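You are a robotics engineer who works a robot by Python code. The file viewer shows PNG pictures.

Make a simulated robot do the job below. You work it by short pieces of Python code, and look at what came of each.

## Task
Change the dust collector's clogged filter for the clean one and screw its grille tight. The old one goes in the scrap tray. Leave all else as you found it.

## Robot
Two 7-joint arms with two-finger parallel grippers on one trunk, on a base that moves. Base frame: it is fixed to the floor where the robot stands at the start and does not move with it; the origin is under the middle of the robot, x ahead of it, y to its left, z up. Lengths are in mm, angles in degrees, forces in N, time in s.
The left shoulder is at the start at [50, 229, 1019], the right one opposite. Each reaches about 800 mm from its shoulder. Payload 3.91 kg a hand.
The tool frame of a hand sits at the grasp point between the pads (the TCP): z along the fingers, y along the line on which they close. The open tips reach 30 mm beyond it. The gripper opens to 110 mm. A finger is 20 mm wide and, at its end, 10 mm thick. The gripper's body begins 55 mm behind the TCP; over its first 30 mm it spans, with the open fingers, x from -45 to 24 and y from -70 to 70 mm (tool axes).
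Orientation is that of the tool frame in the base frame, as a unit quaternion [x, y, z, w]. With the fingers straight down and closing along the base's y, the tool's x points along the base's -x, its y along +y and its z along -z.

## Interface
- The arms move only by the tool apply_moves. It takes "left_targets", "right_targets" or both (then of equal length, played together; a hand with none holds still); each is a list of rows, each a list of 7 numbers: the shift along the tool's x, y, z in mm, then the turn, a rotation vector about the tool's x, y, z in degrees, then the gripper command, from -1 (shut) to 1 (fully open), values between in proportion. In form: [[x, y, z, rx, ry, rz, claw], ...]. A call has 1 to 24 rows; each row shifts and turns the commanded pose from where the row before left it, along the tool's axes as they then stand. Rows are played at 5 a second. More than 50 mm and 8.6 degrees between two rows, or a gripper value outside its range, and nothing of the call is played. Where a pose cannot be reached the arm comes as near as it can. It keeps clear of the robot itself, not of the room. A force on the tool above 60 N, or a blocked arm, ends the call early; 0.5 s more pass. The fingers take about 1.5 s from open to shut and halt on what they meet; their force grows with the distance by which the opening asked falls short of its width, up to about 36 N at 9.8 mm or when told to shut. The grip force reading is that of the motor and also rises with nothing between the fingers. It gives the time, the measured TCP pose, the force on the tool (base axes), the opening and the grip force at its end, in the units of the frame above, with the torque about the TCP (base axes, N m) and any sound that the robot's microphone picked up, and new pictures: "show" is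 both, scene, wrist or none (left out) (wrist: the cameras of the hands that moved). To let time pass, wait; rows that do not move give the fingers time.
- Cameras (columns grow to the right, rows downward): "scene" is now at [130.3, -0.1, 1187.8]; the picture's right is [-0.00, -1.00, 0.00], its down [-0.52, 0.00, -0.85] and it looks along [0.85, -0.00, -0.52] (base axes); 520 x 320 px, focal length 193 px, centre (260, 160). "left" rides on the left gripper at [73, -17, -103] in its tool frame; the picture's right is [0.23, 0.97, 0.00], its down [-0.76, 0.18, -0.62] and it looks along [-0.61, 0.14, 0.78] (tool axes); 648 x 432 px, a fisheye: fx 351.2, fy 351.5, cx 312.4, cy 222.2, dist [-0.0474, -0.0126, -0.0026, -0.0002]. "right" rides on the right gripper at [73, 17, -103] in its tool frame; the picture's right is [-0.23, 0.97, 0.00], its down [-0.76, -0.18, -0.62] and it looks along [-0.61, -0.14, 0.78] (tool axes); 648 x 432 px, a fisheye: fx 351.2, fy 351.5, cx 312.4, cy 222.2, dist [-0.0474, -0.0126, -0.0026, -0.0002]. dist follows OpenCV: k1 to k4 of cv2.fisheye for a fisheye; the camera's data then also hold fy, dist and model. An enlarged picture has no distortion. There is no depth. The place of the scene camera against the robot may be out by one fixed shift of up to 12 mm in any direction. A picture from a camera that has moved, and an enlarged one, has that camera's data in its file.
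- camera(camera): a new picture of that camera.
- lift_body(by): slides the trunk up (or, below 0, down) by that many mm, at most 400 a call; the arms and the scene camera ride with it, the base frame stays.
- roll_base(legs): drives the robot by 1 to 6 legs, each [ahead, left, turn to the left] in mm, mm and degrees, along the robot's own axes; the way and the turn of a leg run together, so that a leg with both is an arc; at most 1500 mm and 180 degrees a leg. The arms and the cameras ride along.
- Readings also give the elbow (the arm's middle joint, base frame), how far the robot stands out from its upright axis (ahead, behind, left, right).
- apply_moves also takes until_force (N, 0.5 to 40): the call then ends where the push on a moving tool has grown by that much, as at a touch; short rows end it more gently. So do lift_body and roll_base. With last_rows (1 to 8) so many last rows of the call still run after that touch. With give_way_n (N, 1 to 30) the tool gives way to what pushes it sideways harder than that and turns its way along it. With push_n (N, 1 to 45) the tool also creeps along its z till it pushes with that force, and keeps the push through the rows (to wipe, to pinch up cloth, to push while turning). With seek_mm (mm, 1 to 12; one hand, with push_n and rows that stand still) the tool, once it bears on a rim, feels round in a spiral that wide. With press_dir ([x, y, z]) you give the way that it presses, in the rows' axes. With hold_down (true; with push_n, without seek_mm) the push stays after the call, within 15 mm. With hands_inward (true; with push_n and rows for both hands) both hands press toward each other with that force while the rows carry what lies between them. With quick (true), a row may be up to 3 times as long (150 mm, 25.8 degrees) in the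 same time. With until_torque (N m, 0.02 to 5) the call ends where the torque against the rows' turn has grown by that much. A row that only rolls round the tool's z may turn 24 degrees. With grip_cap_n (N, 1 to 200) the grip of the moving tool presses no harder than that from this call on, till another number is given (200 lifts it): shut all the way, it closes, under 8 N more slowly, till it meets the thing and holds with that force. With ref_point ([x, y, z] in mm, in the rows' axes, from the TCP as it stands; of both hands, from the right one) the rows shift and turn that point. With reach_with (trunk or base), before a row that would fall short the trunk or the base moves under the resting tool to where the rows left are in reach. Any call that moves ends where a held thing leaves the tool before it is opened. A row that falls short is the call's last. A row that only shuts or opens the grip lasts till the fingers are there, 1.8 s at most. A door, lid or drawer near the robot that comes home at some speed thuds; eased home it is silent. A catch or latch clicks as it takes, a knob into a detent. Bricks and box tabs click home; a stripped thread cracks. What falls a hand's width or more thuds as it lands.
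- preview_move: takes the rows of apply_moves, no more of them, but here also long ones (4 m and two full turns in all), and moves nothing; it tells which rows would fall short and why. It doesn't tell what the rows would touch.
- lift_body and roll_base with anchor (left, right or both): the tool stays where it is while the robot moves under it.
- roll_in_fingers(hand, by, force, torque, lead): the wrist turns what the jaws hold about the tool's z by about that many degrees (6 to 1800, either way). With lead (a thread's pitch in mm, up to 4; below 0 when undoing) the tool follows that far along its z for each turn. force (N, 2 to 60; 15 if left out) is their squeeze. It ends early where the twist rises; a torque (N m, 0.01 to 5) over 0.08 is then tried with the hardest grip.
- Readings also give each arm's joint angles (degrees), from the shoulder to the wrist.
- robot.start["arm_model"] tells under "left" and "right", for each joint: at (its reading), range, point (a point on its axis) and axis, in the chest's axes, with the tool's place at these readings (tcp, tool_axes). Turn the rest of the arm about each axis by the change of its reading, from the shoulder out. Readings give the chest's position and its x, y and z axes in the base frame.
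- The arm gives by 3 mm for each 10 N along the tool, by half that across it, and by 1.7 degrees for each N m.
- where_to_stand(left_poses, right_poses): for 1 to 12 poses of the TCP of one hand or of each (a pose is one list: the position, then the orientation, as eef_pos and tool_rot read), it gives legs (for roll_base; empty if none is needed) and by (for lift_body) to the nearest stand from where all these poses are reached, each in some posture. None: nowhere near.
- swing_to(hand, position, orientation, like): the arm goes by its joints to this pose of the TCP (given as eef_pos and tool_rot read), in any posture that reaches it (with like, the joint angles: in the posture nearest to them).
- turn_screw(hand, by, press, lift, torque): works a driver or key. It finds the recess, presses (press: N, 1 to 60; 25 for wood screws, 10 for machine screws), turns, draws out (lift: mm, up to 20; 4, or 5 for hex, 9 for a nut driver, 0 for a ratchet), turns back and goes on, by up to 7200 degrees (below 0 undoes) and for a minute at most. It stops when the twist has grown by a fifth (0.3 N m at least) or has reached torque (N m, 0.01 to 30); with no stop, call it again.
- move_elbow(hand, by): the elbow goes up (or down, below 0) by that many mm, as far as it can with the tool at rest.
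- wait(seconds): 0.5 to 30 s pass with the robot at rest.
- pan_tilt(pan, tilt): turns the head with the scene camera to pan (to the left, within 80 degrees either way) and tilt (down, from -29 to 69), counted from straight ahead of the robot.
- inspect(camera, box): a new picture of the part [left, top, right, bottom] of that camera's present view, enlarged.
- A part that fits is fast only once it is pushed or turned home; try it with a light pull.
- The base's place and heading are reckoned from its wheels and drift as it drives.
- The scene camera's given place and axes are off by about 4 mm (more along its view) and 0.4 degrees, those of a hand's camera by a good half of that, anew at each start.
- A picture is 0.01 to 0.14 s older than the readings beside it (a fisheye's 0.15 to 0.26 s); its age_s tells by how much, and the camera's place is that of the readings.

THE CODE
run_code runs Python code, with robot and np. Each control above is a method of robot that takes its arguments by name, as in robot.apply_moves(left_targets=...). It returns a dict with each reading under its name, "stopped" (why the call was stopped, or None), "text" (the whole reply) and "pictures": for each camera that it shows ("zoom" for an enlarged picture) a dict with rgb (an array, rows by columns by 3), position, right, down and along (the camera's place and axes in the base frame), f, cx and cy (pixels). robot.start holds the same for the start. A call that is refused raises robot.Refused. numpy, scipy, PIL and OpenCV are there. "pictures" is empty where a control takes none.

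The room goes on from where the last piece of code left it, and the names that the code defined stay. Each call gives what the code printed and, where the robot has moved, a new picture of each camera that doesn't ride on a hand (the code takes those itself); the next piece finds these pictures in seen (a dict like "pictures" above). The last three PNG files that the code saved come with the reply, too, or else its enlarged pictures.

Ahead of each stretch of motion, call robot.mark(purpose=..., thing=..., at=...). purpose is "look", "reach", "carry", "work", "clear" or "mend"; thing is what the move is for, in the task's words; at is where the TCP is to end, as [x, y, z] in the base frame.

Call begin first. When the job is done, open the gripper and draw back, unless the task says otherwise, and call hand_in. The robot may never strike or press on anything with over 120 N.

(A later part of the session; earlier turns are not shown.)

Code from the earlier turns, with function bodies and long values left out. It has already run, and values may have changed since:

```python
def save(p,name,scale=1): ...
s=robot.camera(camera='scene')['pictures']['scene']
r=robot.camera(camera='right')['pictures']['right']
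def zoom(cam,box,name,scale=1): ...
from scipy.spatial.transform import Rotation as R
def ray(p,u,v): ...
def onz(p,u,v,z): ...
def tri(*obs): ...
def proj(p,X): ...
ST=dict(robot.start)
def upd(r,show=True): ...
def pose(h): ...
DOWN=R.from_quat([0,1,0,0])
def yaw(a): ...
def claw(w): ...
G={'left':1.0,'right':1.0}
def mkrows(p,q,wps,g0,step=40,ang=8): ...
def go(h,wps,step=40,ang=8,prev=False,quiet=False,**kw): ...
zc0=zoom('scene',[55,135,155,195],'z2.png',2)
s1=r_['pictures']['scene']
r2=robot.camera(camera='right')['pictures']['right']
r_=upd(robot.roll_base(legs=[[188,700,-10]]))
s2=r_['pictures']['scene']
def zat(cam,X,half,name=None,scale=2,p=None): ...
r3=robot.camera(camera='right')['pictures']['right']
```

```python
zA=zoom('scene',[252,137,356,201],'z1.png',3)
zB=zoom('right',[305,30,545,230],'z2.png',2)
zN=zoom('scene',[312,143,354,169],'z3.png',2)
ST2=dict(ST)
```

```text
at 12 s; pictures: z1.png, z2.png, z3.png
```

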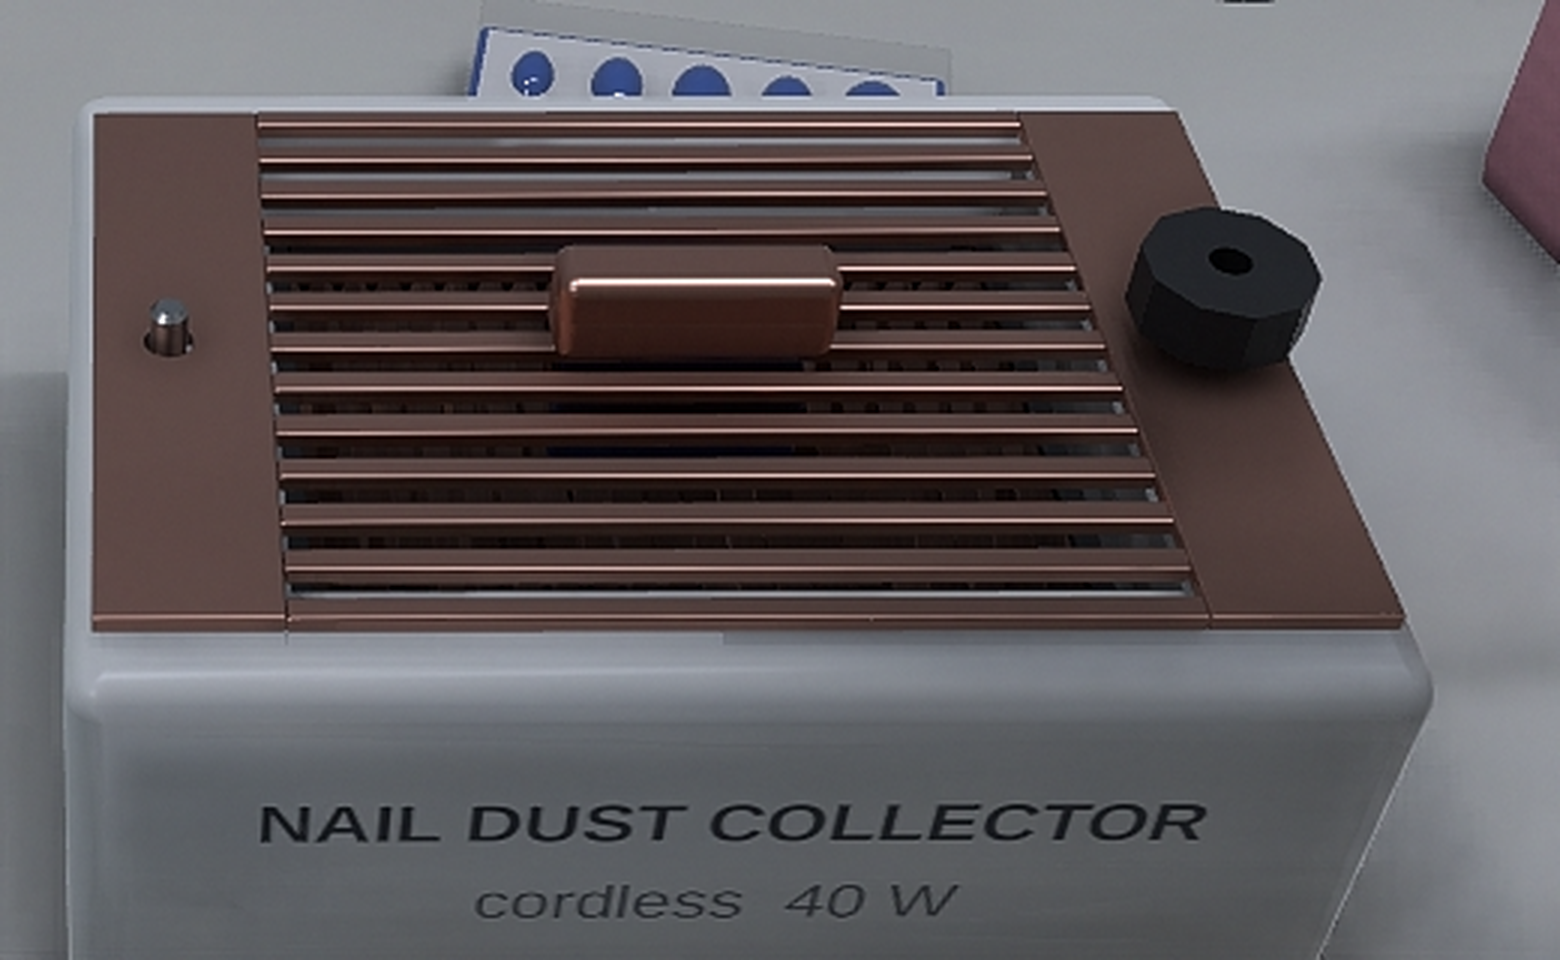

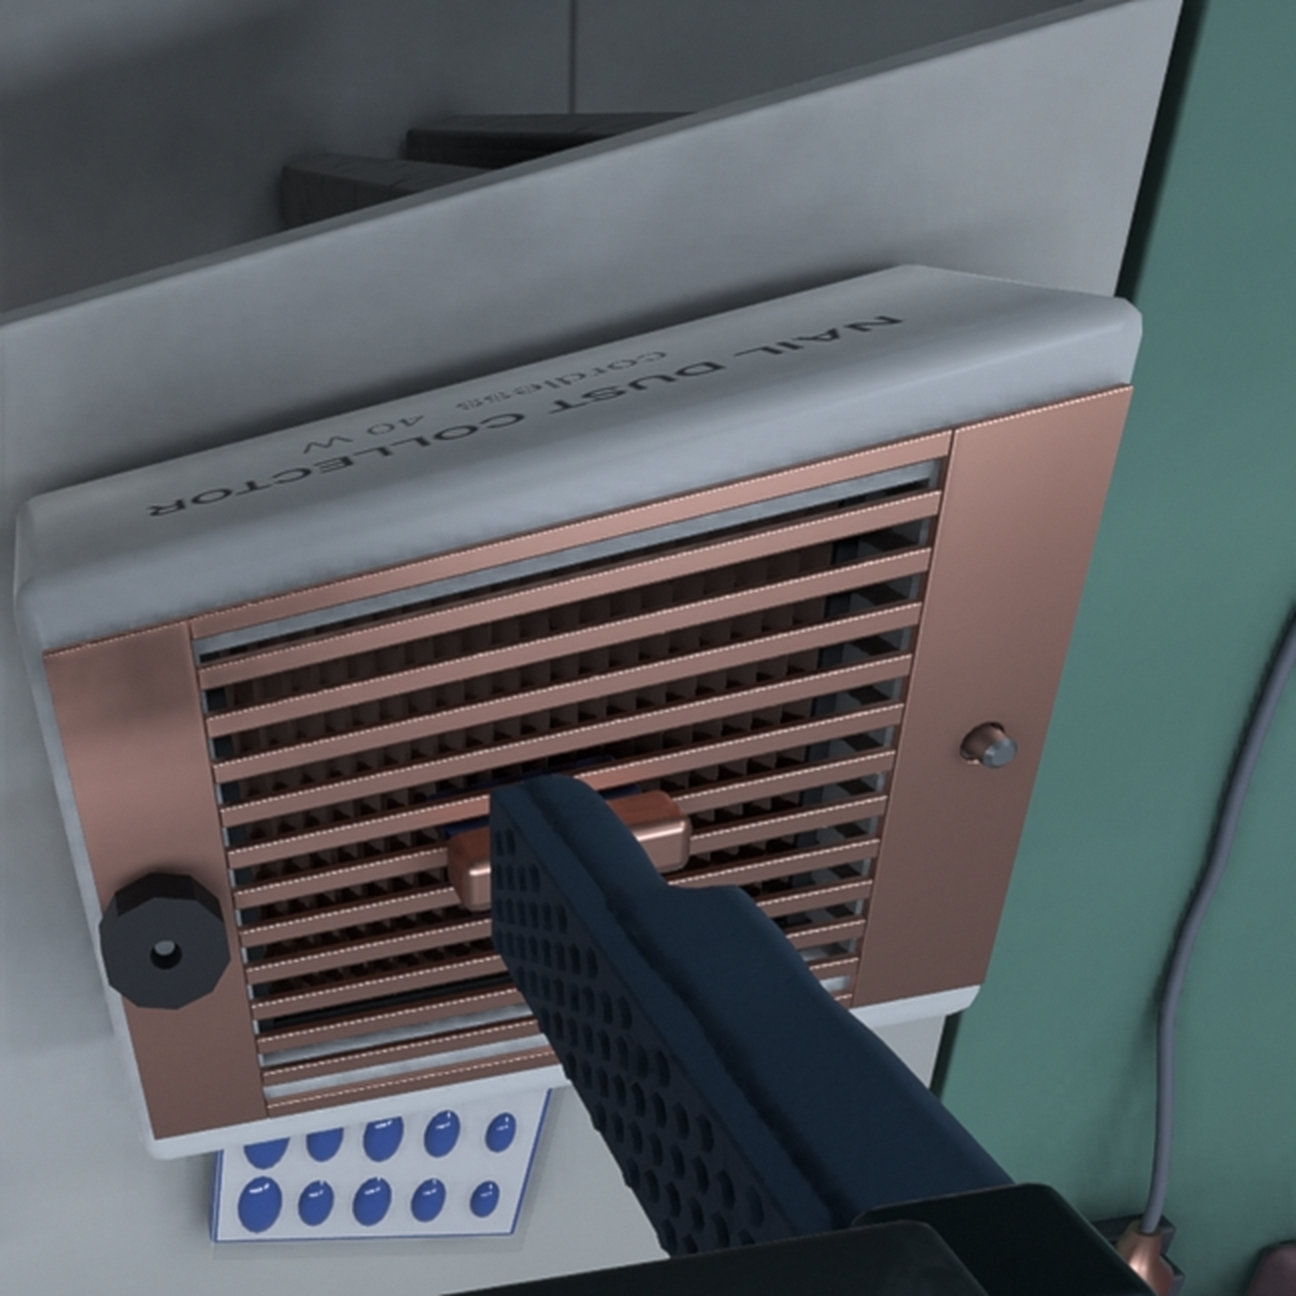

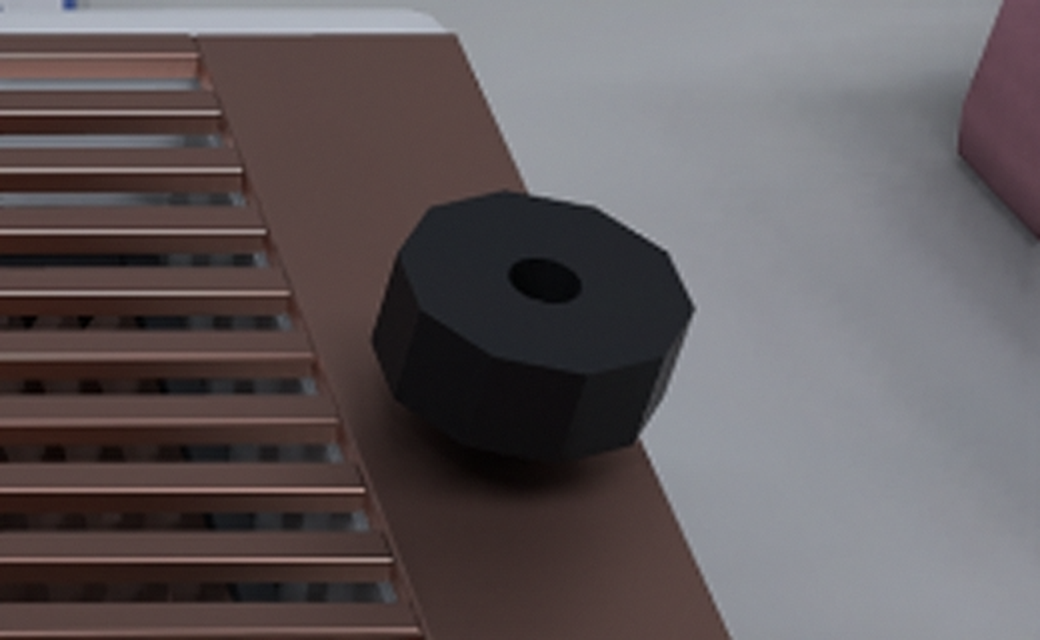

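```python
fA=dict(FL=(93,616),FR=(1406,614),BR=(1177,112),BL=(95,114),FLi=(287,616),FRi=(1211,614),BLi=(258,114),BRi=(1020,113),nut=(1231,260),pin=(169,309),hole=(168,342))
fB=dict(FL=(1133,386),FR=(43,656),BR=(155,1139),BL=(984,984),FLi=(955,430),FRi=(188,620),BLi=(853,1008),BRi=(270,1117),nut=(166,954),pin=(998,750),hole=(985,744))
for k in fA:
    X,e=tri((zA,fA[k][0]/3,fA[k][1]/3),(zB,fB[k][0]/2,fB[k][1]/2));print(k,X,e, onz(zA,fA[k][0]/3,fA[k][1]/3,846),onz(zB,fB[k][0]/2,fB[k][1]/2,846))
V=[onz(zN,u/2,v/2,866) for u,v in [(430,208),(507,190),(596,206),(668,252),(694,309),(666,357),(587,374),(492,355),(420,308),(398,251)]]
C=np.mean(V,0);print(C,[ (round(np.linalg.norm(v-C),1),round(np.degrees(np.arctan2(*(v-C)[1::-1])))) for v in V])
print(zA['position'],zA['f'],zA['cx'],zA['cy'],zB['cx'],zB['cy'],zB['f'])
```

```text
FL [652.4 631.7 853.5] [0.7, 0.7] [660.1 630.9 846. ] [654.9 635.9 846. ]
FR [619.5 443.7 856.6] [1.2, 1.2] [626.9 435.2 846. ] [623.7 443.3 846. ]
BR [735.3 425.6 858.9] [0.6, 0.6] [749.7 415.2 846. ] [745.8 423.5 846. ]
BL [771.  612.  854.3] [0.6, 0.6] [782.6 610.4 846. ] [777.6 616.2 846. ]
FLi [647.6 603.7 853.9] [0.4, 0.4] [655.1 602.  846. ] [650.3 607.5 846. ]
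FRi [624.4 471.2 856.1] [0.8, 0.8] [631.9 464.3 846. ] [628.3 471.7 846. ]
BLi [764.8 583.9 855.6] [0.3, 0.3] [777.5 581.  846. ] [772.8 587.9 846. ]
BRi [739.4 453.1 859.1] [0.7, 0.7] [754.3 443.6 846. ] [750.4 452.4 846. ]
nut [679.3 446.6 874.5] [0.5, 0.5] [708.8 424.2 846. ] [696.2 443.6 846. ]
pin [709.2 609.7 860.6] [1.2, 1.2] [727.2 606.9 846. ] [717.4 616.9 846. ]
hole [710.1 610.2 854. ] [0.2, 0.2] [719.  608.5 846. ] [715.  614.4 846. ]
[687.5 440.  866. ] [(np.float64(13.9), 27), (np.float64(14.0), -10), (np.float64(14.2), -46), (np.float64(14.0), -82), (np.float64(14.0), -118), (np.float64(14.2), -154), (np.float64(14.0), 170), (np.float64(14.0), 134), (np.float64(14.1), 98), (np.float64(14.1), 62)]
[ 365.6  677.2 1169.9] 967.1 40.0 115.0 15.4 576.1 647.5
at 12 s; pictures: none, as the robot has not moved
```

```python
robot.mark(purpose='reach',thing='thumb nut of the grille',at=[681,446,935])
W=[([660,455,985],yaw(-10),claw(44),25),([681,446,935],yaw(-10),claw(44),18)]
go('right',W,prev=True)
go('right',W)
r4=robot.camera(camera='right')['pictures']['right'];save(r4,'r.png',2)
zB2=zoom('right',[240,50,410,220],'z2.png',2)
zA2=zoom('scene',[295,115,385,171],'z1.png',2)
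print(zB2['position'],r4['position'])
```

```text
6 every row is in reach
time_s: 13.3
left_eef_pos: [727.5, 1054.8, 974.0]
left_tool_rot: [0.084, 0.996, 0.0, 0.0]
left_ft_force: [1.1, 0.7, -0.6]
left_moment: [0.0, 0.01, -0.04]
left_width: 110.0
left_gripper_force: 0.1
left_joint angles: [-24.2, 115.3, 31.4, 94.8, 113.3, -92.6, 17.4]
left_elbow: [450.2, 1176.2, 1143.2]
right_eef_pos: [679.7, 444.9, 934.5]
right_tool_rot: [0.087, 0.996, 0.001, -0.003]
right_ft_force: [0.7, -0.5, 0.0]
right_moment: [0.04, 0.0, 0.02]
right_width: 44.3
right_gripper_force: 0.0
right_joint angles: [103.1, 39.9, -88.9, 95.6, -78.7, 98.6, -123.0]
right_elbow: [465.0, 240.3, 1073.8]
right joints allow a turn about the tool's z of: [300.0, -50.0]
trunk travel left (down, up): [-239.0, 264.0]
robot x, y, heading: [245.0, 696.6, -9.7]
stands out: [521.0, 295.0, 572.0, 474.0]
chest position: [245.9, 699.2, 1018.5]
chest axes: [[0.9857, -0.1685, 0.0001], [0.1685, 0.9857, 0.0], [-0.0001, 0.0001, 1.0]]
head pan, tilt: [0.0, 42.1]
[ 612.5  475.8 1037.5] [ 612.5  475.8 1037.5]
at 13 s; pictures: scene, r.png, z2.png, z1.png
```

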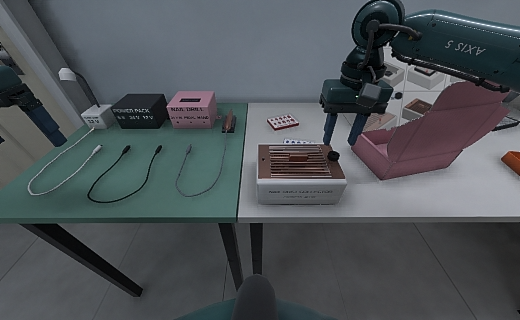

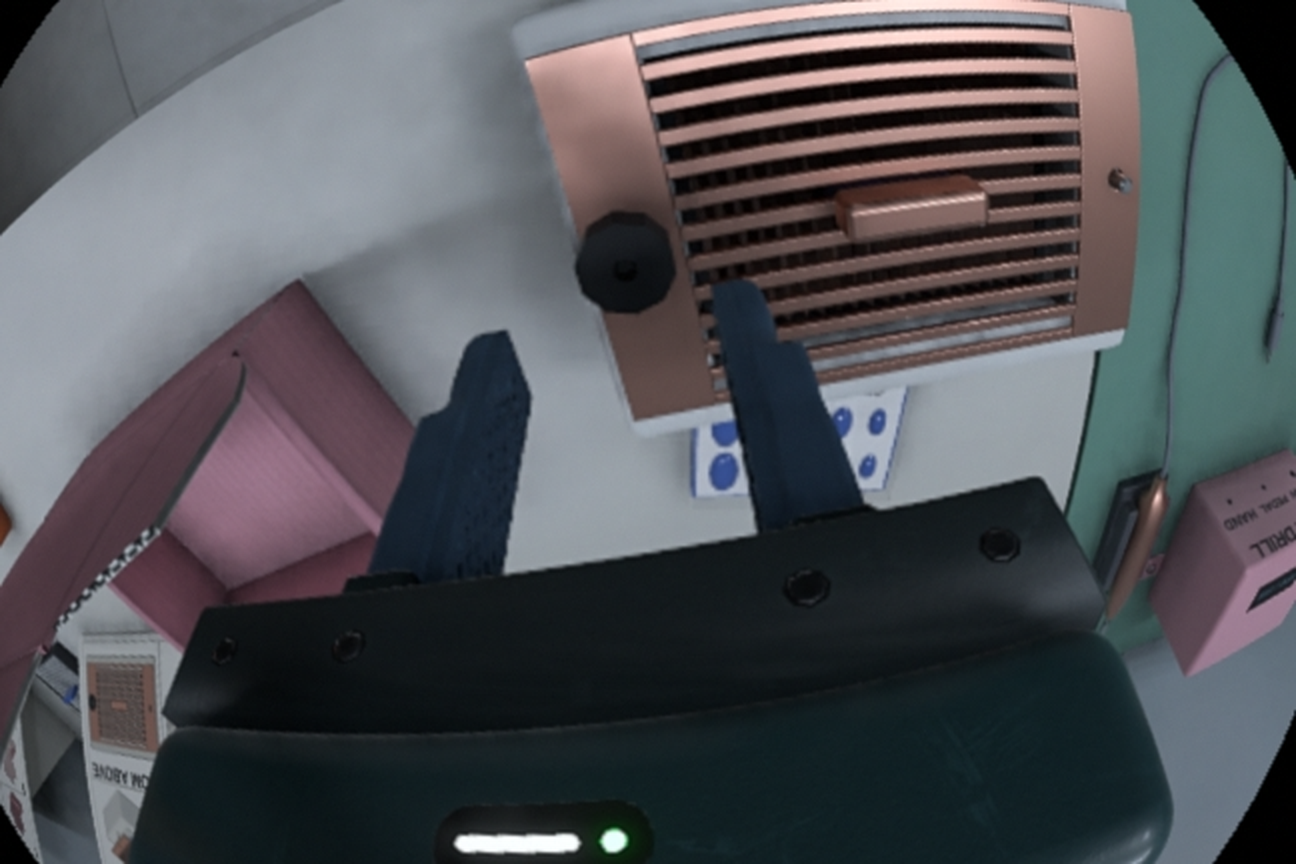

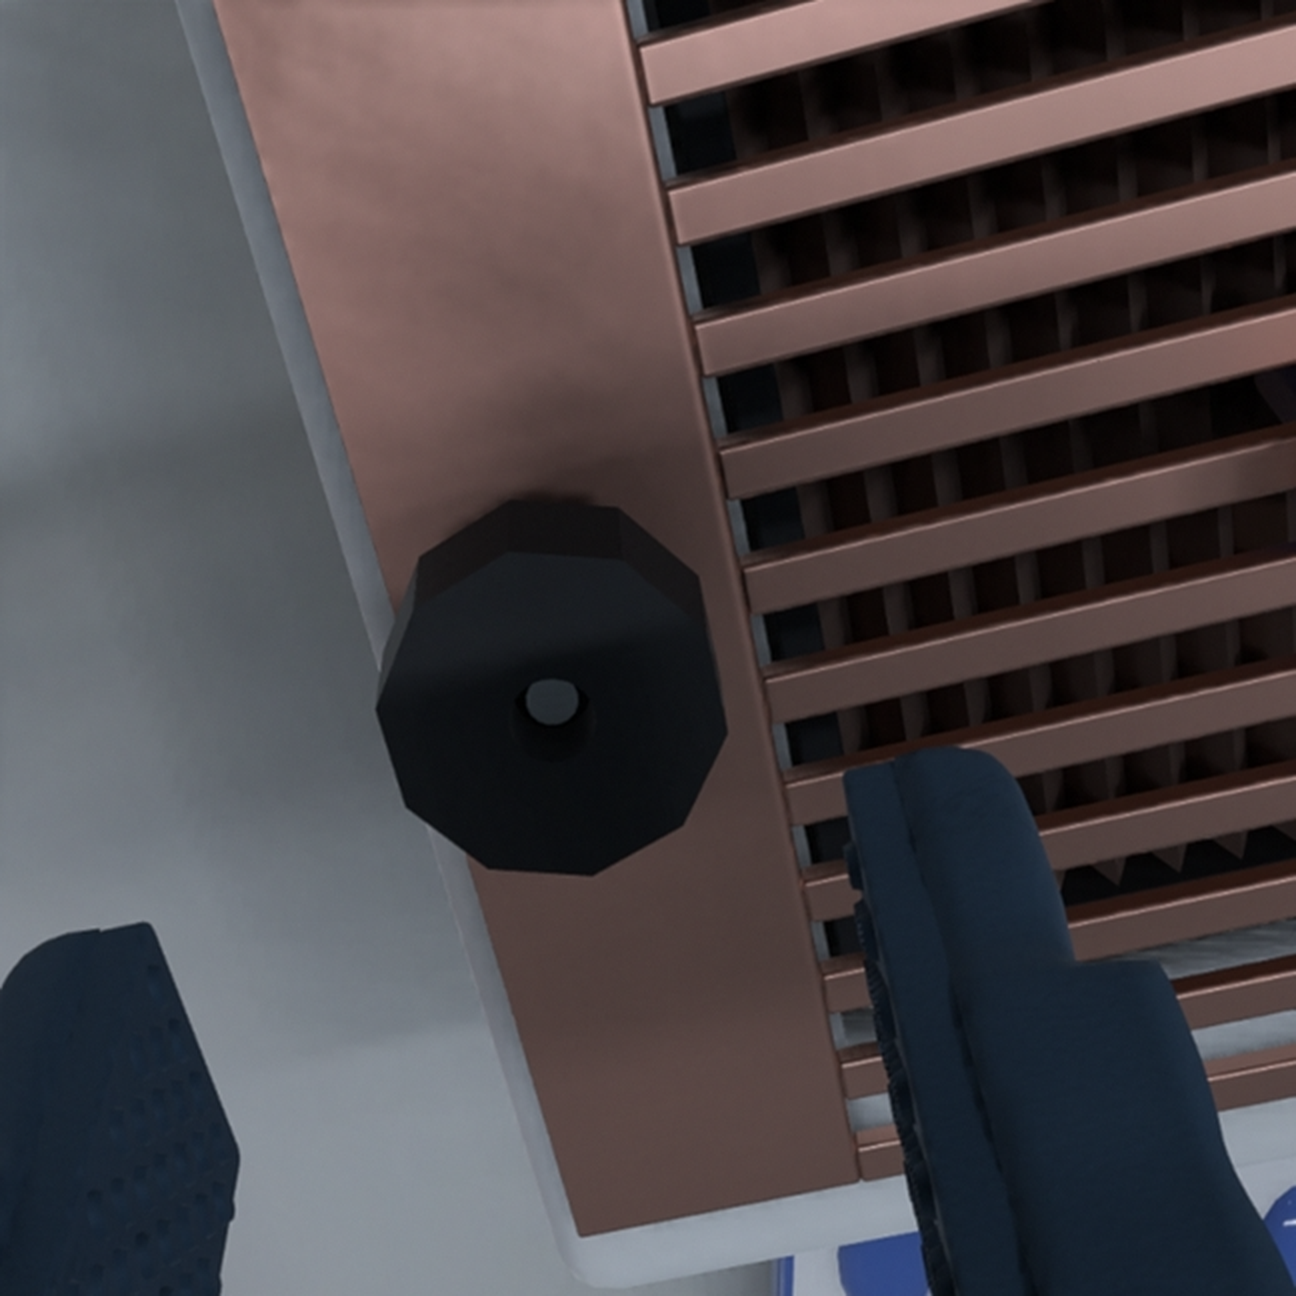

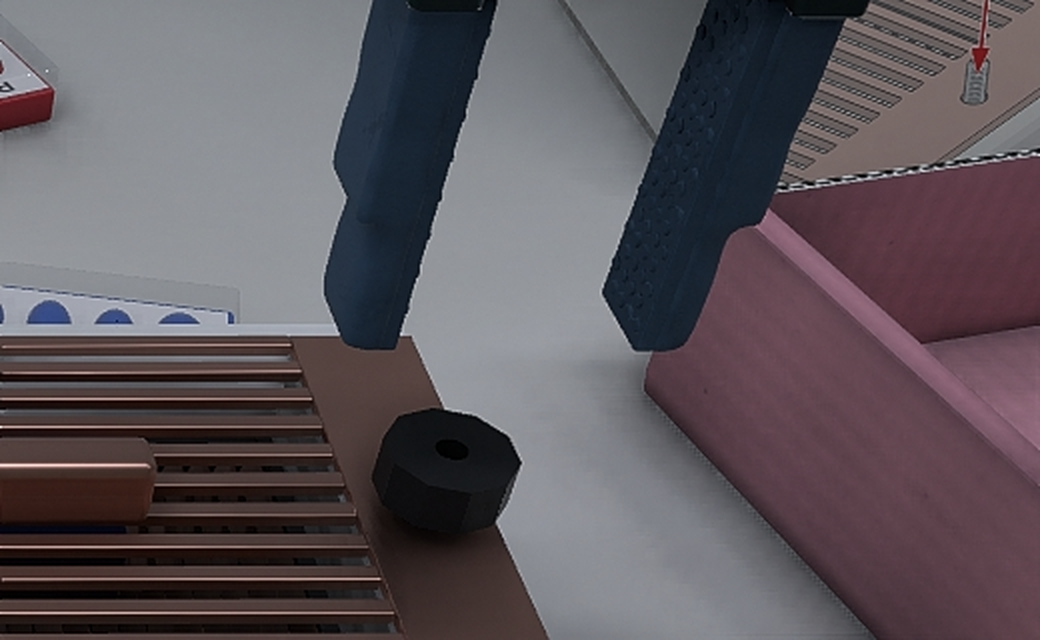

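```python
from scipy.optimize import least_squares
ST3=dict(ST)
def tagp(p,cam,st):
    p['cam']=cam
    p['frame']=R.from_euler('z',st['robot x, y, heading'][2],degrees=True) if cam=='scene' else R.from_quat(st[cam+'_tool_rot'])
    p['st']=dict(st);return p
for p in (zA,zN,s2): tagp(p,'scene',ST2)
tagp(zA2,'scene',ST3)
for p in (zB,r3): tagp(p,'right',ST2)
for p in (zB2,r4): tagp(p,'right',ST3)
CAL={'scene':np.zeros(6),'right':np.zeros(6),'left':np.zeros(6)}
def cor(p,cal=None):
    c=(cal or CAL)[p['cam']];F=p['frame'];q=dict(p)
    q['position']=p['position']+F.apply(c[:3]);Rr=R.from_rotvec(F.apply(c[3:]),degrees=True)
    for k in('right','down','along'): q[k]=Rr.apply(p[k])
    return q
def toolpt(st,h,v): return np.array(st[h+'_eef_pos'])+R.from_quat(st[h+'_tool_rot']).apply(v)
def rerr(p,u,v,X):
    o,d=ray(p,u,v);w=X-o;e=w-d*(w@d);return e
obs=[(zA,k,u/3,v/3) for k,(u,v) in fA.items()]+[(zB,k,u/2,v/2) for k,(u,v) in fB.items()]
obs+=[(zB2,'nut',554/2,720/2),(zB2,'BR',580/2,1236/2),(zB2,'BRi',860/2,1181/2),(zA2,'nut',451/2,449/2),(zA2,'BR',411/2,336/2)]
obs+=[(r4,k,u/2,v/2) for k,(u,v) in dict(FR=(526,61),FL=(1130,14),BL=(1123,329),hole=(1118,179),FRi=(632,34),FLi=(1069,4)).items()]
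fing=[(zB2,(10,-22.15,30),150/2,922/2),(zB2,(-10,-22.15,30),239/2,1160/2),(zB2,(10,22.15,30),845/2,772/2),(zA2,(-10,-22.15,30),603/2,292/2),(zA2,(10,-22.15,30),634/2,350/2),(zA2,(10,22.15,30),397/2,349/2),(zB,(10,55,30),491/2,788/2),(zB,(-10,55,30),493/2,948/2),(r3,(10,-55,30),381/2,363/2),(r3,(-10,-55,30),409/2,423/2)]
def model(x):
    cx,cy,z,a,L,Wd,Li,hp,zn,zp=x[:10]
    F=R.from_euler('z',a,degrees=True);c=np.array([cx,cy,z])
    d=dict(FL=(-Wd,L,0),FR=(-Wd,-L,0),BR=(Wd,-L,0),BL=(Wd,L,0),FLi=(-Wd,Li,0),FRi=(-Wd,-Li,0),BRi=(Wd,-Li,0),BLi=(Wd,Li,0),hole=(0,hp,0),pin=(0,hp,zp),nut=(x[10],-hp+x[11],zn))
    return {k:c+F.apply(v) for k,v in d.items()}
def res(x):
    cal={'scene':x[12:18],'right':x[18:24]};M=model(x);e=[]
    for p,k,u,v in obs: e+=list(rerr(cor(p,cal),u-.3,v-.3,M[k])/0.4)
    for p,t,u,v in fing: e+=list(rerr(cor(p,cal),u-.3,v-.3,toolpt(p['st'],'right',t))/0.5)
    e+=list(x[12:15]/8)+list(x[15:18]/.4)+list(x[18:21]/2)+list(x[21:24]/.25)+list(x[10:12]/1)
    return np.array(e)
x0=np.r_[695,528,852,-9.7,96,61,68,83,18,7,0,0,np.zeros(12)]
S=least_squares(res,x0);print(np.round(S.x,2).tolist(),np.sqrt(np.mean(S.fun**2)))
print(np.linalg.norm(S.fun[:3*(len(obs)+len(fing))].reshape(-1,3),axis=1))
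CAL['scene']=S.x[12:18];CAL['right']=S.x[18:24];M1=model(S.x);X1=S.x.copy();print(M1)
print('wing',tri((cor(r4),245/2,363/2),(cor(r3),415/2,425/2)),tri((cor(r4),160/2,528/2),(cor(r3),385/2,517/2)))
```

```text
[689.92, 528.95, 857.21, -9.63, 93.21, 59.17, 65.8, 81.95, 16.58, 6.16, -0.05, 0.63, 2.81, -2.34, -8.12, 0.01, -0.23, 0.06, 3.5, 2.54, -2.58, 0.12, 0.37, 0.4] 1.0916396343167376
[0.6 1.6 0.5 1.5 0.3 1.  0.6 1.  0.5 1.  0.5 2.6 0.9 1.  1.8 2.1 0.2 1.7
 1.1 0.9 1.3 2.6 1.  0.9 0.9 0.8 0.8 0.6 1.9 7.5 1.7 1.5 1.4 0.7 0.7 3.1
 2.4 1.1 2.4 1.1 1.6 2.6 3.5]
{'FL': array([647.2, 630.8, 857.2]), 'FR': array([616. , 447. , 857.2]), 'BR': array([732.7, 427.2, 857.2]), 'BL': array([763.9, 611. , 857.2]), 'FLi': array([642.6, 603.7, 857.2]), 'FRi': array([620.6, 474. , 857.2]), 'BRi': array([737.3, 454.2, 857.2]), 'BLi': array([759.3, 583.9, 857.2]), 'hole': array([703.6, 609.8, 857.2]), 'pin': array([703.6, 609.8, 863.4]), 'nut': array([676.3, 448.8, 873.8])}
wing (array([649.3, 346.1, 899.1]), [6.0, 6.0]) (array([655.4, 340.7, 948.3]), [0.5, 0.5])
at 13 s; pictures: none, as the robot has not moved
```

```python
print(tri((zB,166/2,954/2),(zB2,554/2,720/2)),tri((zB,155/2,1139/2),(zB2,580/2,1236/2)),tri((zB,43/2,656/2),(r4,526/2,61/2)),tri((zB,985/2,744/2),(r4,1118/2,179/2)))
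obs=[o for o in obs if not(o[0] is r4 and o[1]=='BL')]
def res(x):
    cal={'scene':x[12:18],'right':x[18:24]};M=model(x);e=[]
    for p,k,u,v in obs: e+=list(rerr(cor(p,cal),u-.3,v-.3,M[k])/0.4)
    for p,t,u,v in fing:
        t=(t[0]+np.sign(t[0])*x[24],t[1]+np.sign(t[1])*x[25],t[2]+x[26])
        e+=list(rerr(cor(p,cal),u-.3,v-.3,toolpt(p['st'],'right',t))/0.4)
    e+=list(x[12:15]/8)+list(x[15:18]/.4)+list(x[18:21]/2)+list(x[21:24]/.25)+list(x[10:12]/1)+[x[24]/2,x[25]/1,x[26]/2]
    return np.array(e)
S=least_squares(res,np.r_[x0,0,0,0]);print(np.round(S.x,2).tolist(),np.sqrt(np.mean(S.fun**2)))
print(np.linalg.norm(S.fun[:3*(len(obs)+len(fing))].reshape(-1,3),axis=1))
CAL['scene']=S.x[12:18];CAL['right']=S.x[18:24];M1=model(S.x);X1=S.x.copy();print(M1)
print(np.sqrt(np.diag(np.linalg.inv(S.jac.T@S.jac))))
print('table',tri((cor(r4),300/2,279/2),(cor(r3),411/2,317/2),(cor(s2),955/2.5,449/2.5)))
```

```text
(array([679.3, 447.1, 875.2]), [0.2, 0.2]) (array([733.4, 426.8, 861.6]), [0.5, 0.5]) (array([620.8, 444.5, 855.6]), [0.1, 0.1]) (array([707.6, 608.2, 855.5]), [1.2, 1.2])
[688.67, 529.96, 856.29, -9.43, 93.85, 59.26, 66.09, 82.13, 16.57, 6.1, -0.01, 0.34, 0.09, -1.35, -7.14, -0.06, -0.14, 0.15, 4.25, 2.51, -2.47, 0.1, 0.54, 0.23, -0.3, 0.97, 2.1] 0.8082999842425495
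[0.3 1.2 0.3 0.8 0.2 0.8 0.7 1.3 0.6 1.2 0.7 1.6 0.4 0.1 0.8 1.6 0.4 0.7
 0.9 0.7 1.4 2.2 0.6 0.8 0.5 0.7 0.8 0.6 2.8 1.8 0.9 1.8 1.7 1.3 2.  1.1
 1.5 0.7 0.6 2.5 2.6 3.3]
{'FL': array([645.6, 632.3, 856.3]), 'FR': array([614.8, 447.1, 856.3]), 'BR': array([731.8, 427.7, 856.3]), 'BL': array([762.5, 612.8, 856.3]), 'FLi': array([641. , 604.9, 856.3]), 'FRi': array([619.4, 474.5, 856.3]), 'BRi': array([736.3, 455.1, 856.3]), 'BLi': array([758. , 585.5, 856.3]), 'hole': array([702.1, 611. , 856.3]), 'pin': array([702.1, 611. , 862.4]), 'nut': array([675.3, 449.3, 872.9])}
[0.5 0.4 1.5 0.1 0.4 0.3 0.3 0.4 0.7 0.4 0.5 0.4 1.6 1.7 2.1 0.1 0.2 0.2
 0.4 0.4 1.4 0.1 0.1 0.1 0.2 0.2 1.4]
table (array([651.6, 304.4, 784.8]), [2.1, 0.3, 2.1])
at 13 s; pictures: none, as the robot has not moved
```

```python
def cam(c,name=None,scale=2):
    p=robot.camera(camera=c)['pictures'][c];tagp(p,c,ST)
    if name: save(p,name,scale)
    return p
def zoom(c,box,name=None,scale=2,gain=1):
    z=robot.inspect(camera=c,box=[int(round(b)) for b in box])['pictures']['zoom'];tagp(z,c,ST)
    if name: save({'rgb':(255*(z['rgb']/255.)**(1/gain)).astype(np.uint8)},name,scale)
    return z
def zat(c,X,half,name=None,scale=2,gain=1):
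    p=cor(cam(c));u,v=proj(p,X);H,W=p['rgb'].shape[:2]
    hv=half*(H/W if c=='scene' else 1)
    u=np.clip(u,half,W-half);v=np.clip(v,hv,H-hv)
    return zoom(c,[u-half,v-hv,u+half,v+hv],name,scale,gain)
def brief(h,r=None):
    if r is not None:
        known=('time_s','left_','right_','trunk','robot x','stands','chest','head')
        print('stopped:',r['stopped'],[t for t in r['text'].split('\n') if not t.startswith(known)])
    p,q=pose(h);e=(q*DOWN.inv()).as_euler('xyz',degrees=True)
    print(h,p,np.round(e,2).tolist(),'F',ST[h+'_ft_force'],'M',ST[h+'_moment'],'w',ST[h+'_width'],'g',ST[h+'_gripper_force'],'j',ST[h+'_joint angles'],'elbow',ST[h+'_elbow'],'chest',ST['chest position'])
robot.mark(purpose='reach',thing='thumb nut of the grille',at=[675.5,449,891])
r_=go('right',[([676,448.5,915],yaw(-10),None,20),([675.5,449,891],yaw(-10),None,6)],quiet=True,until_force=6);brief('right',r_)
zB3=zoom('right',[230,90,400,260],'z2.png',2,1.6)
zA3=zat('scene',[675,449,872],28,'z1.png',2,1.6)
```

```text
stopped: None ["right joints allow a turn about the tool's z of: [310.0, -50.0]"]
right [677.5 448.4 891.2] [-0.09, -0.24, -9.87] F [-0.3, -0.8, -0.1] M [0.01, 0.02, 0.01] w 44.3 g 0.1 j [100.0, 41.2, -92.1, 99.5, -82.0, 93.1, -121.3] elbow [463.8, 237.5, 1060.1] chest [245.9, 699.2, 1018.4]
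at 16 s; pictures: scene, z2.png, z1.png
```

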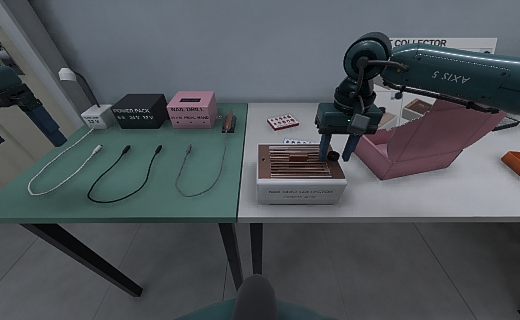

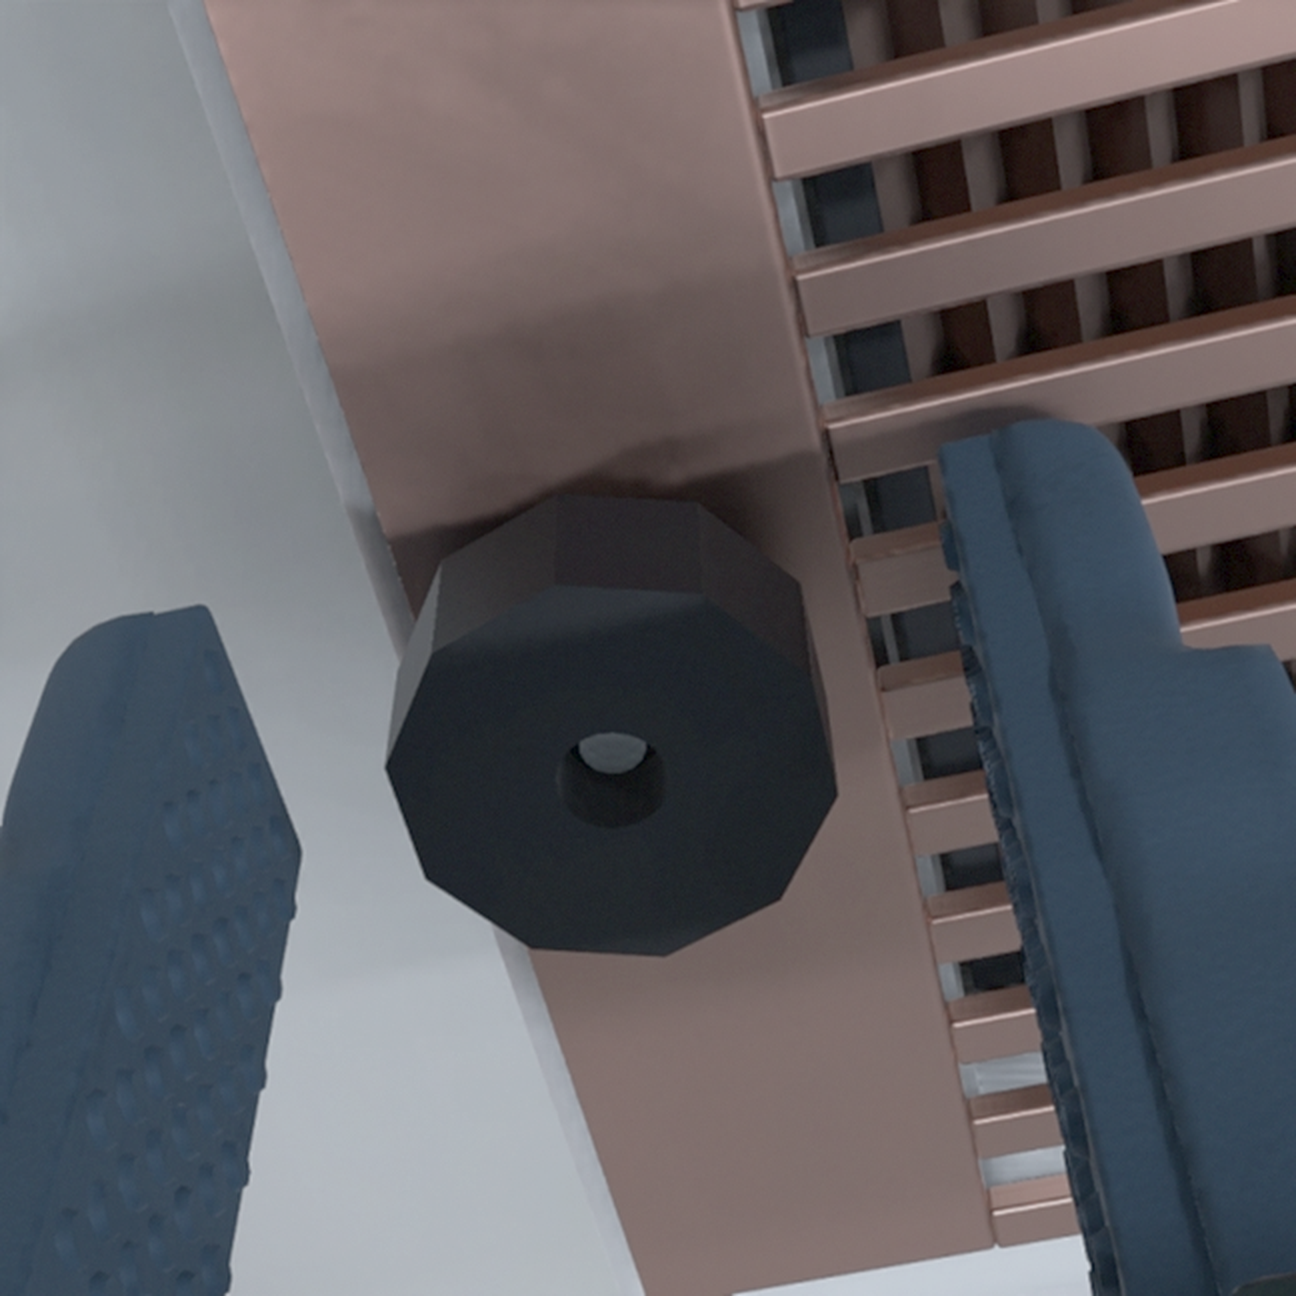

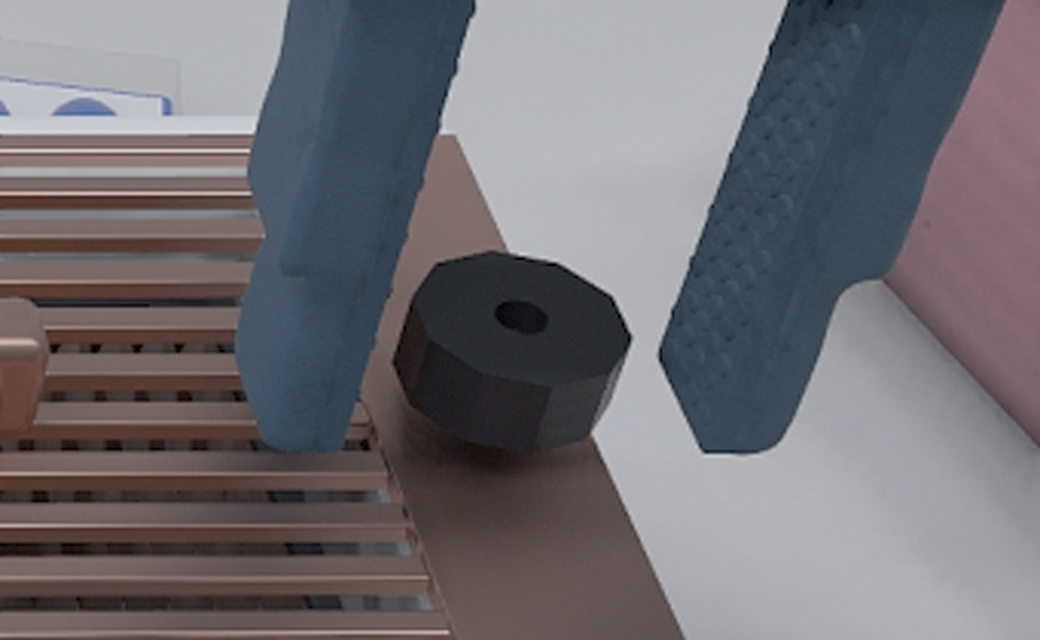

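```python
obs+=[(zB3,'nut',611/2,780/2),(zB3,'BRi',996/2,1245/2),(zA3,'nut',521/2,317/2),(zA3,'BR',455/2,134/2)]
fing+=[(zA3,(-10,-22.15,30),659/2,356/2),(zA3,(10,-22.15,30),702/2,453/2),(zA3,(10,22.15,30),342/2,451/2)]
S=least_squares(res,X1);print(np.round(S.x,2).tolist(),np.sqrt(np.mean(S.fun**2)))
print(np.linalg.norm(S.fun[:3*(len(obs)+len(fing))].reshape(-1,3),axis=1))
CAL['scene']=S.x[12:18];CAL['right']=S.x[18:24];M1=model(S.x);X1=S.x.copy();print(M1['nut'])
def intool(h,X,st=None):
    st=st or ST
    return R.from_quat(st[h+'_tool_rot']).inv().apply(np.array(X)-st[h+'_eef_pos'])
for n,a,b in [('nut',(611,780),(521,317)),('f-near',(207,604),(702,453)),('f-far',(301,853),(659,356)),('f+near',(941,446),(342,451)),('nut low vertex',(556,496),(541,451)),('nut up vertex',(555,585),(551,387))]:
    X,e=tri((cor(zB3),a[0]/2-.3,a[1]/2-.3),(cor(zA3),b[0]/2-.3,b[1]/2-.3));print(n,X,intool('right',X),e)
```

```text
[688.46, 530.23, 858.15, -9.4, 93.26, 58.99, 65.6, 81.57, 16.26, 6.25, -0.1, 0.43, 0.93, -2.91, -9.54, 0.04, -0.45, 0.23, 4.41, 2.05, -2.66, -0.11, 0.43, 0.2, -0.32, 0.92, 1.97] 1.0601069112258035
[0.4 0.3 0.5 0.5 0.1 0.3 0.7 1.1 0.5 0.8 0.4 2.1 1.  0.8 1.5 2.  1.  1.4
 0.4 1.6 1.2 2.9 0.8 1.3 1.7 0.9 1.3 0.4 3.4 2.1 0.5 2.4 2.4 3.6 0.2 1.4
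 1.8 1.5 2.3 1.9 3.  1.4 0.4 3.  2.5 3.  4.  2.8 3.1]
[675.1 450.2 874.4]
nut [673.9 451.4 875.9] [ 4.1  2.4 15.3] [0.3, 0.3]
f-near [661.  429.6 861.1] [ 13.1 -21.3  30. ] [0.5, 0.5]
f-far [679.5 426.2 861.3] [ -5.7 -21.5  29.9] [0.7, 0.7]
f+near [668.2 474.6 862.1] [13.8 24.3 29. ] [0.6, 0.6]
nut low vertex [660.3 453.2 866. ] [17.8  1.8 25.1] [0.9, 0.9]
nut up vertex [661.4 453.4 875.3] [16.8  2.2 15.8] [0.4, 0.4]
at 16 s; pictures: none, as the robot has not moved
```

```python
for p in (r3,r4,zB3): print(intool('right',p['position'],p['st']))
CMD={'right':(np.array([675.0,449.3,891.]),yaw(-10)),'left':(np.array([727.4,1054.7,974.]),yaw(-9.7))}
def go(h,wps,step=40,ang=8,prev=False,**kw):
    p,q=CMD[h];rows=mkrows(p,q,wps,G[h],step,ang)
    if prev:
        r=robot.preview_move(**{h+'_targets':rows});print(len(rows),r['text']);return r
    return play(h,rows,**kw)
def adv(h,rows):
    p,q=CMD[h]
    for w in rows:
        p=p+q.apply(w[:3]);q=q*R.from_rotvec(w[3:6],degrees=True)
    CMD[h]=(p,q);G[h]=rows[-1][6]
def play(h,rows,**kw):
    assert len(rows)<=24,len(rows)
    r=upd(robot.apply_moves(**{h+'_targets':rows},**kw),False);adv(h,rows)
    if r['stopped'] or any(k in kw for k in('push_n','give_way_n')): CMD[h]=pose(h)
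    brief(h,r);print(' cmd',CMD[h][0]);return r
robot.mark(purpose='work',thing='thumb nut of the grille',at=[675,450,891])
play('right',[[0.4,0.8,0.5,0,0,0,claw(36)],[0,0,0,0,0,0,-1],[0,0,0,0,0,0,-1]])
play('right',[[0,0,0,0,0,-4,-1]]*9,until_torque=0.8)
zA4=zoom('scene',[252,137,356,201],'z1.png',3)
```

```text
[  71.9   17.5 -103.4]
[  72.2   18.9 -102.5]
[  74.4   19.  -102.4]
stopped: None ["right joints allow a turn about the tool's z of: [310.0, -50.0]"]
right [676.2 449.5 890.5] [-0.09, -0.24, -9.87] F [-0.7, -0.9, 0.5] M [0.0, 0.01, 0.0] w 25.9 g 36.3 j [100.0, 41.1, -92.1, 99.5, -82.0, 93.1, -121.2] elbow [463.8, 239.6, 1063.5] chest [245.9, 699.1, 1018.4]
 cmd [674.7 450.2 890.5]
stopped: None ["right joints allow a turn about the tool's z of: [330.0, -10.0]"]
right [676.3 449.1 890.6] [-0.14, -0.09, 25.77] F [-1.9, -5.2, 0.4] M [0.03, 0.0, -0.05] w 25.9 g 36.3 j [98.3, 41.0, -89.9, 99.4, -83.1, 94.5, -156.8] elbow [465.1, 236.1, 1052.3] chest [245.8, 698.8, 1018.4]
 cmd [674.7 450.2 890.5]
at 19 s; pictures: scene, z1.png
```

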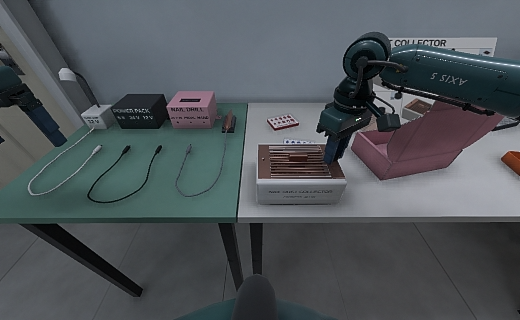

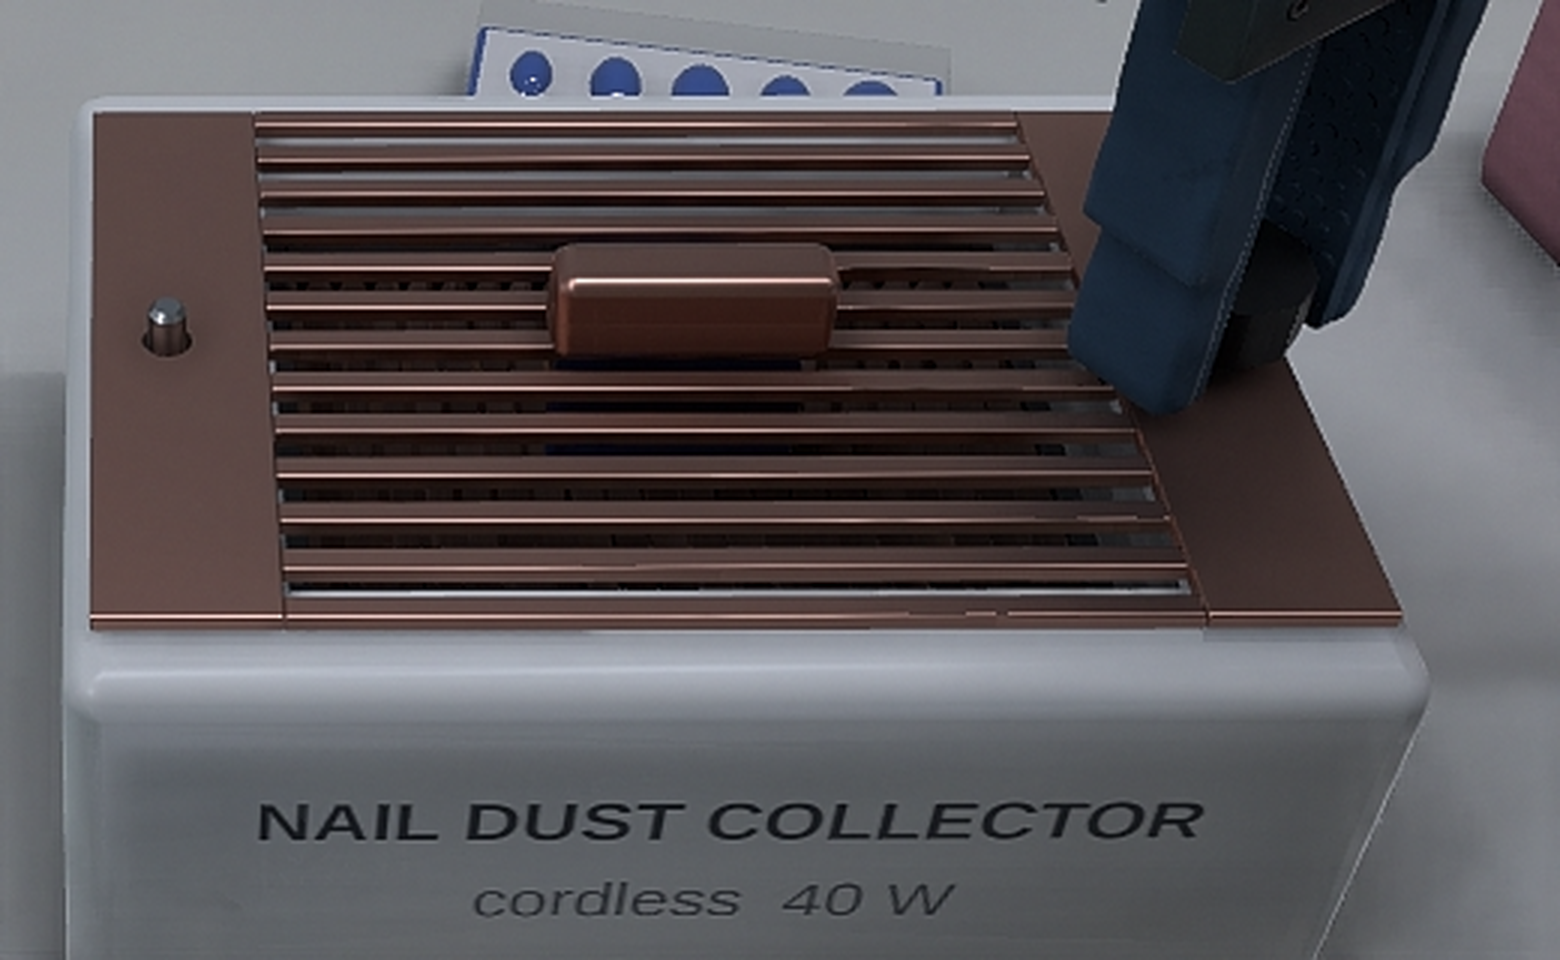

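```python
r_=upd(robot.roll_in_fingers(hand='right',by=-720,force=15,lead=-1.0),False);brief('right',r_);print(r_['time_s'])
zB5=zoom('right',[230,90,400,260],'z2.png',1.5,1.6)
zA5=zat('scene',[675,449,872],28,'z1.png',2,1.6)
```

```text
stopped: None ['fingers rolled: -720.0', 'strokes: 6']
right [677.8 449.9 895.1] [0.81, -0.55, -153.4] F [0.3, 0.0, 0.0] M [-0.02, 0.0, 0.01] w 41.2 g 0.1 j [88.9, 39.4, -76.1, 98.8, -89.4, 103.9, 23.0] elbow [471.7, 244.0, 1015.1] chest [245.4, 697.9, 1016.5]
53.3
at 53 s; pictures: scene, z2.png, z1.png
```

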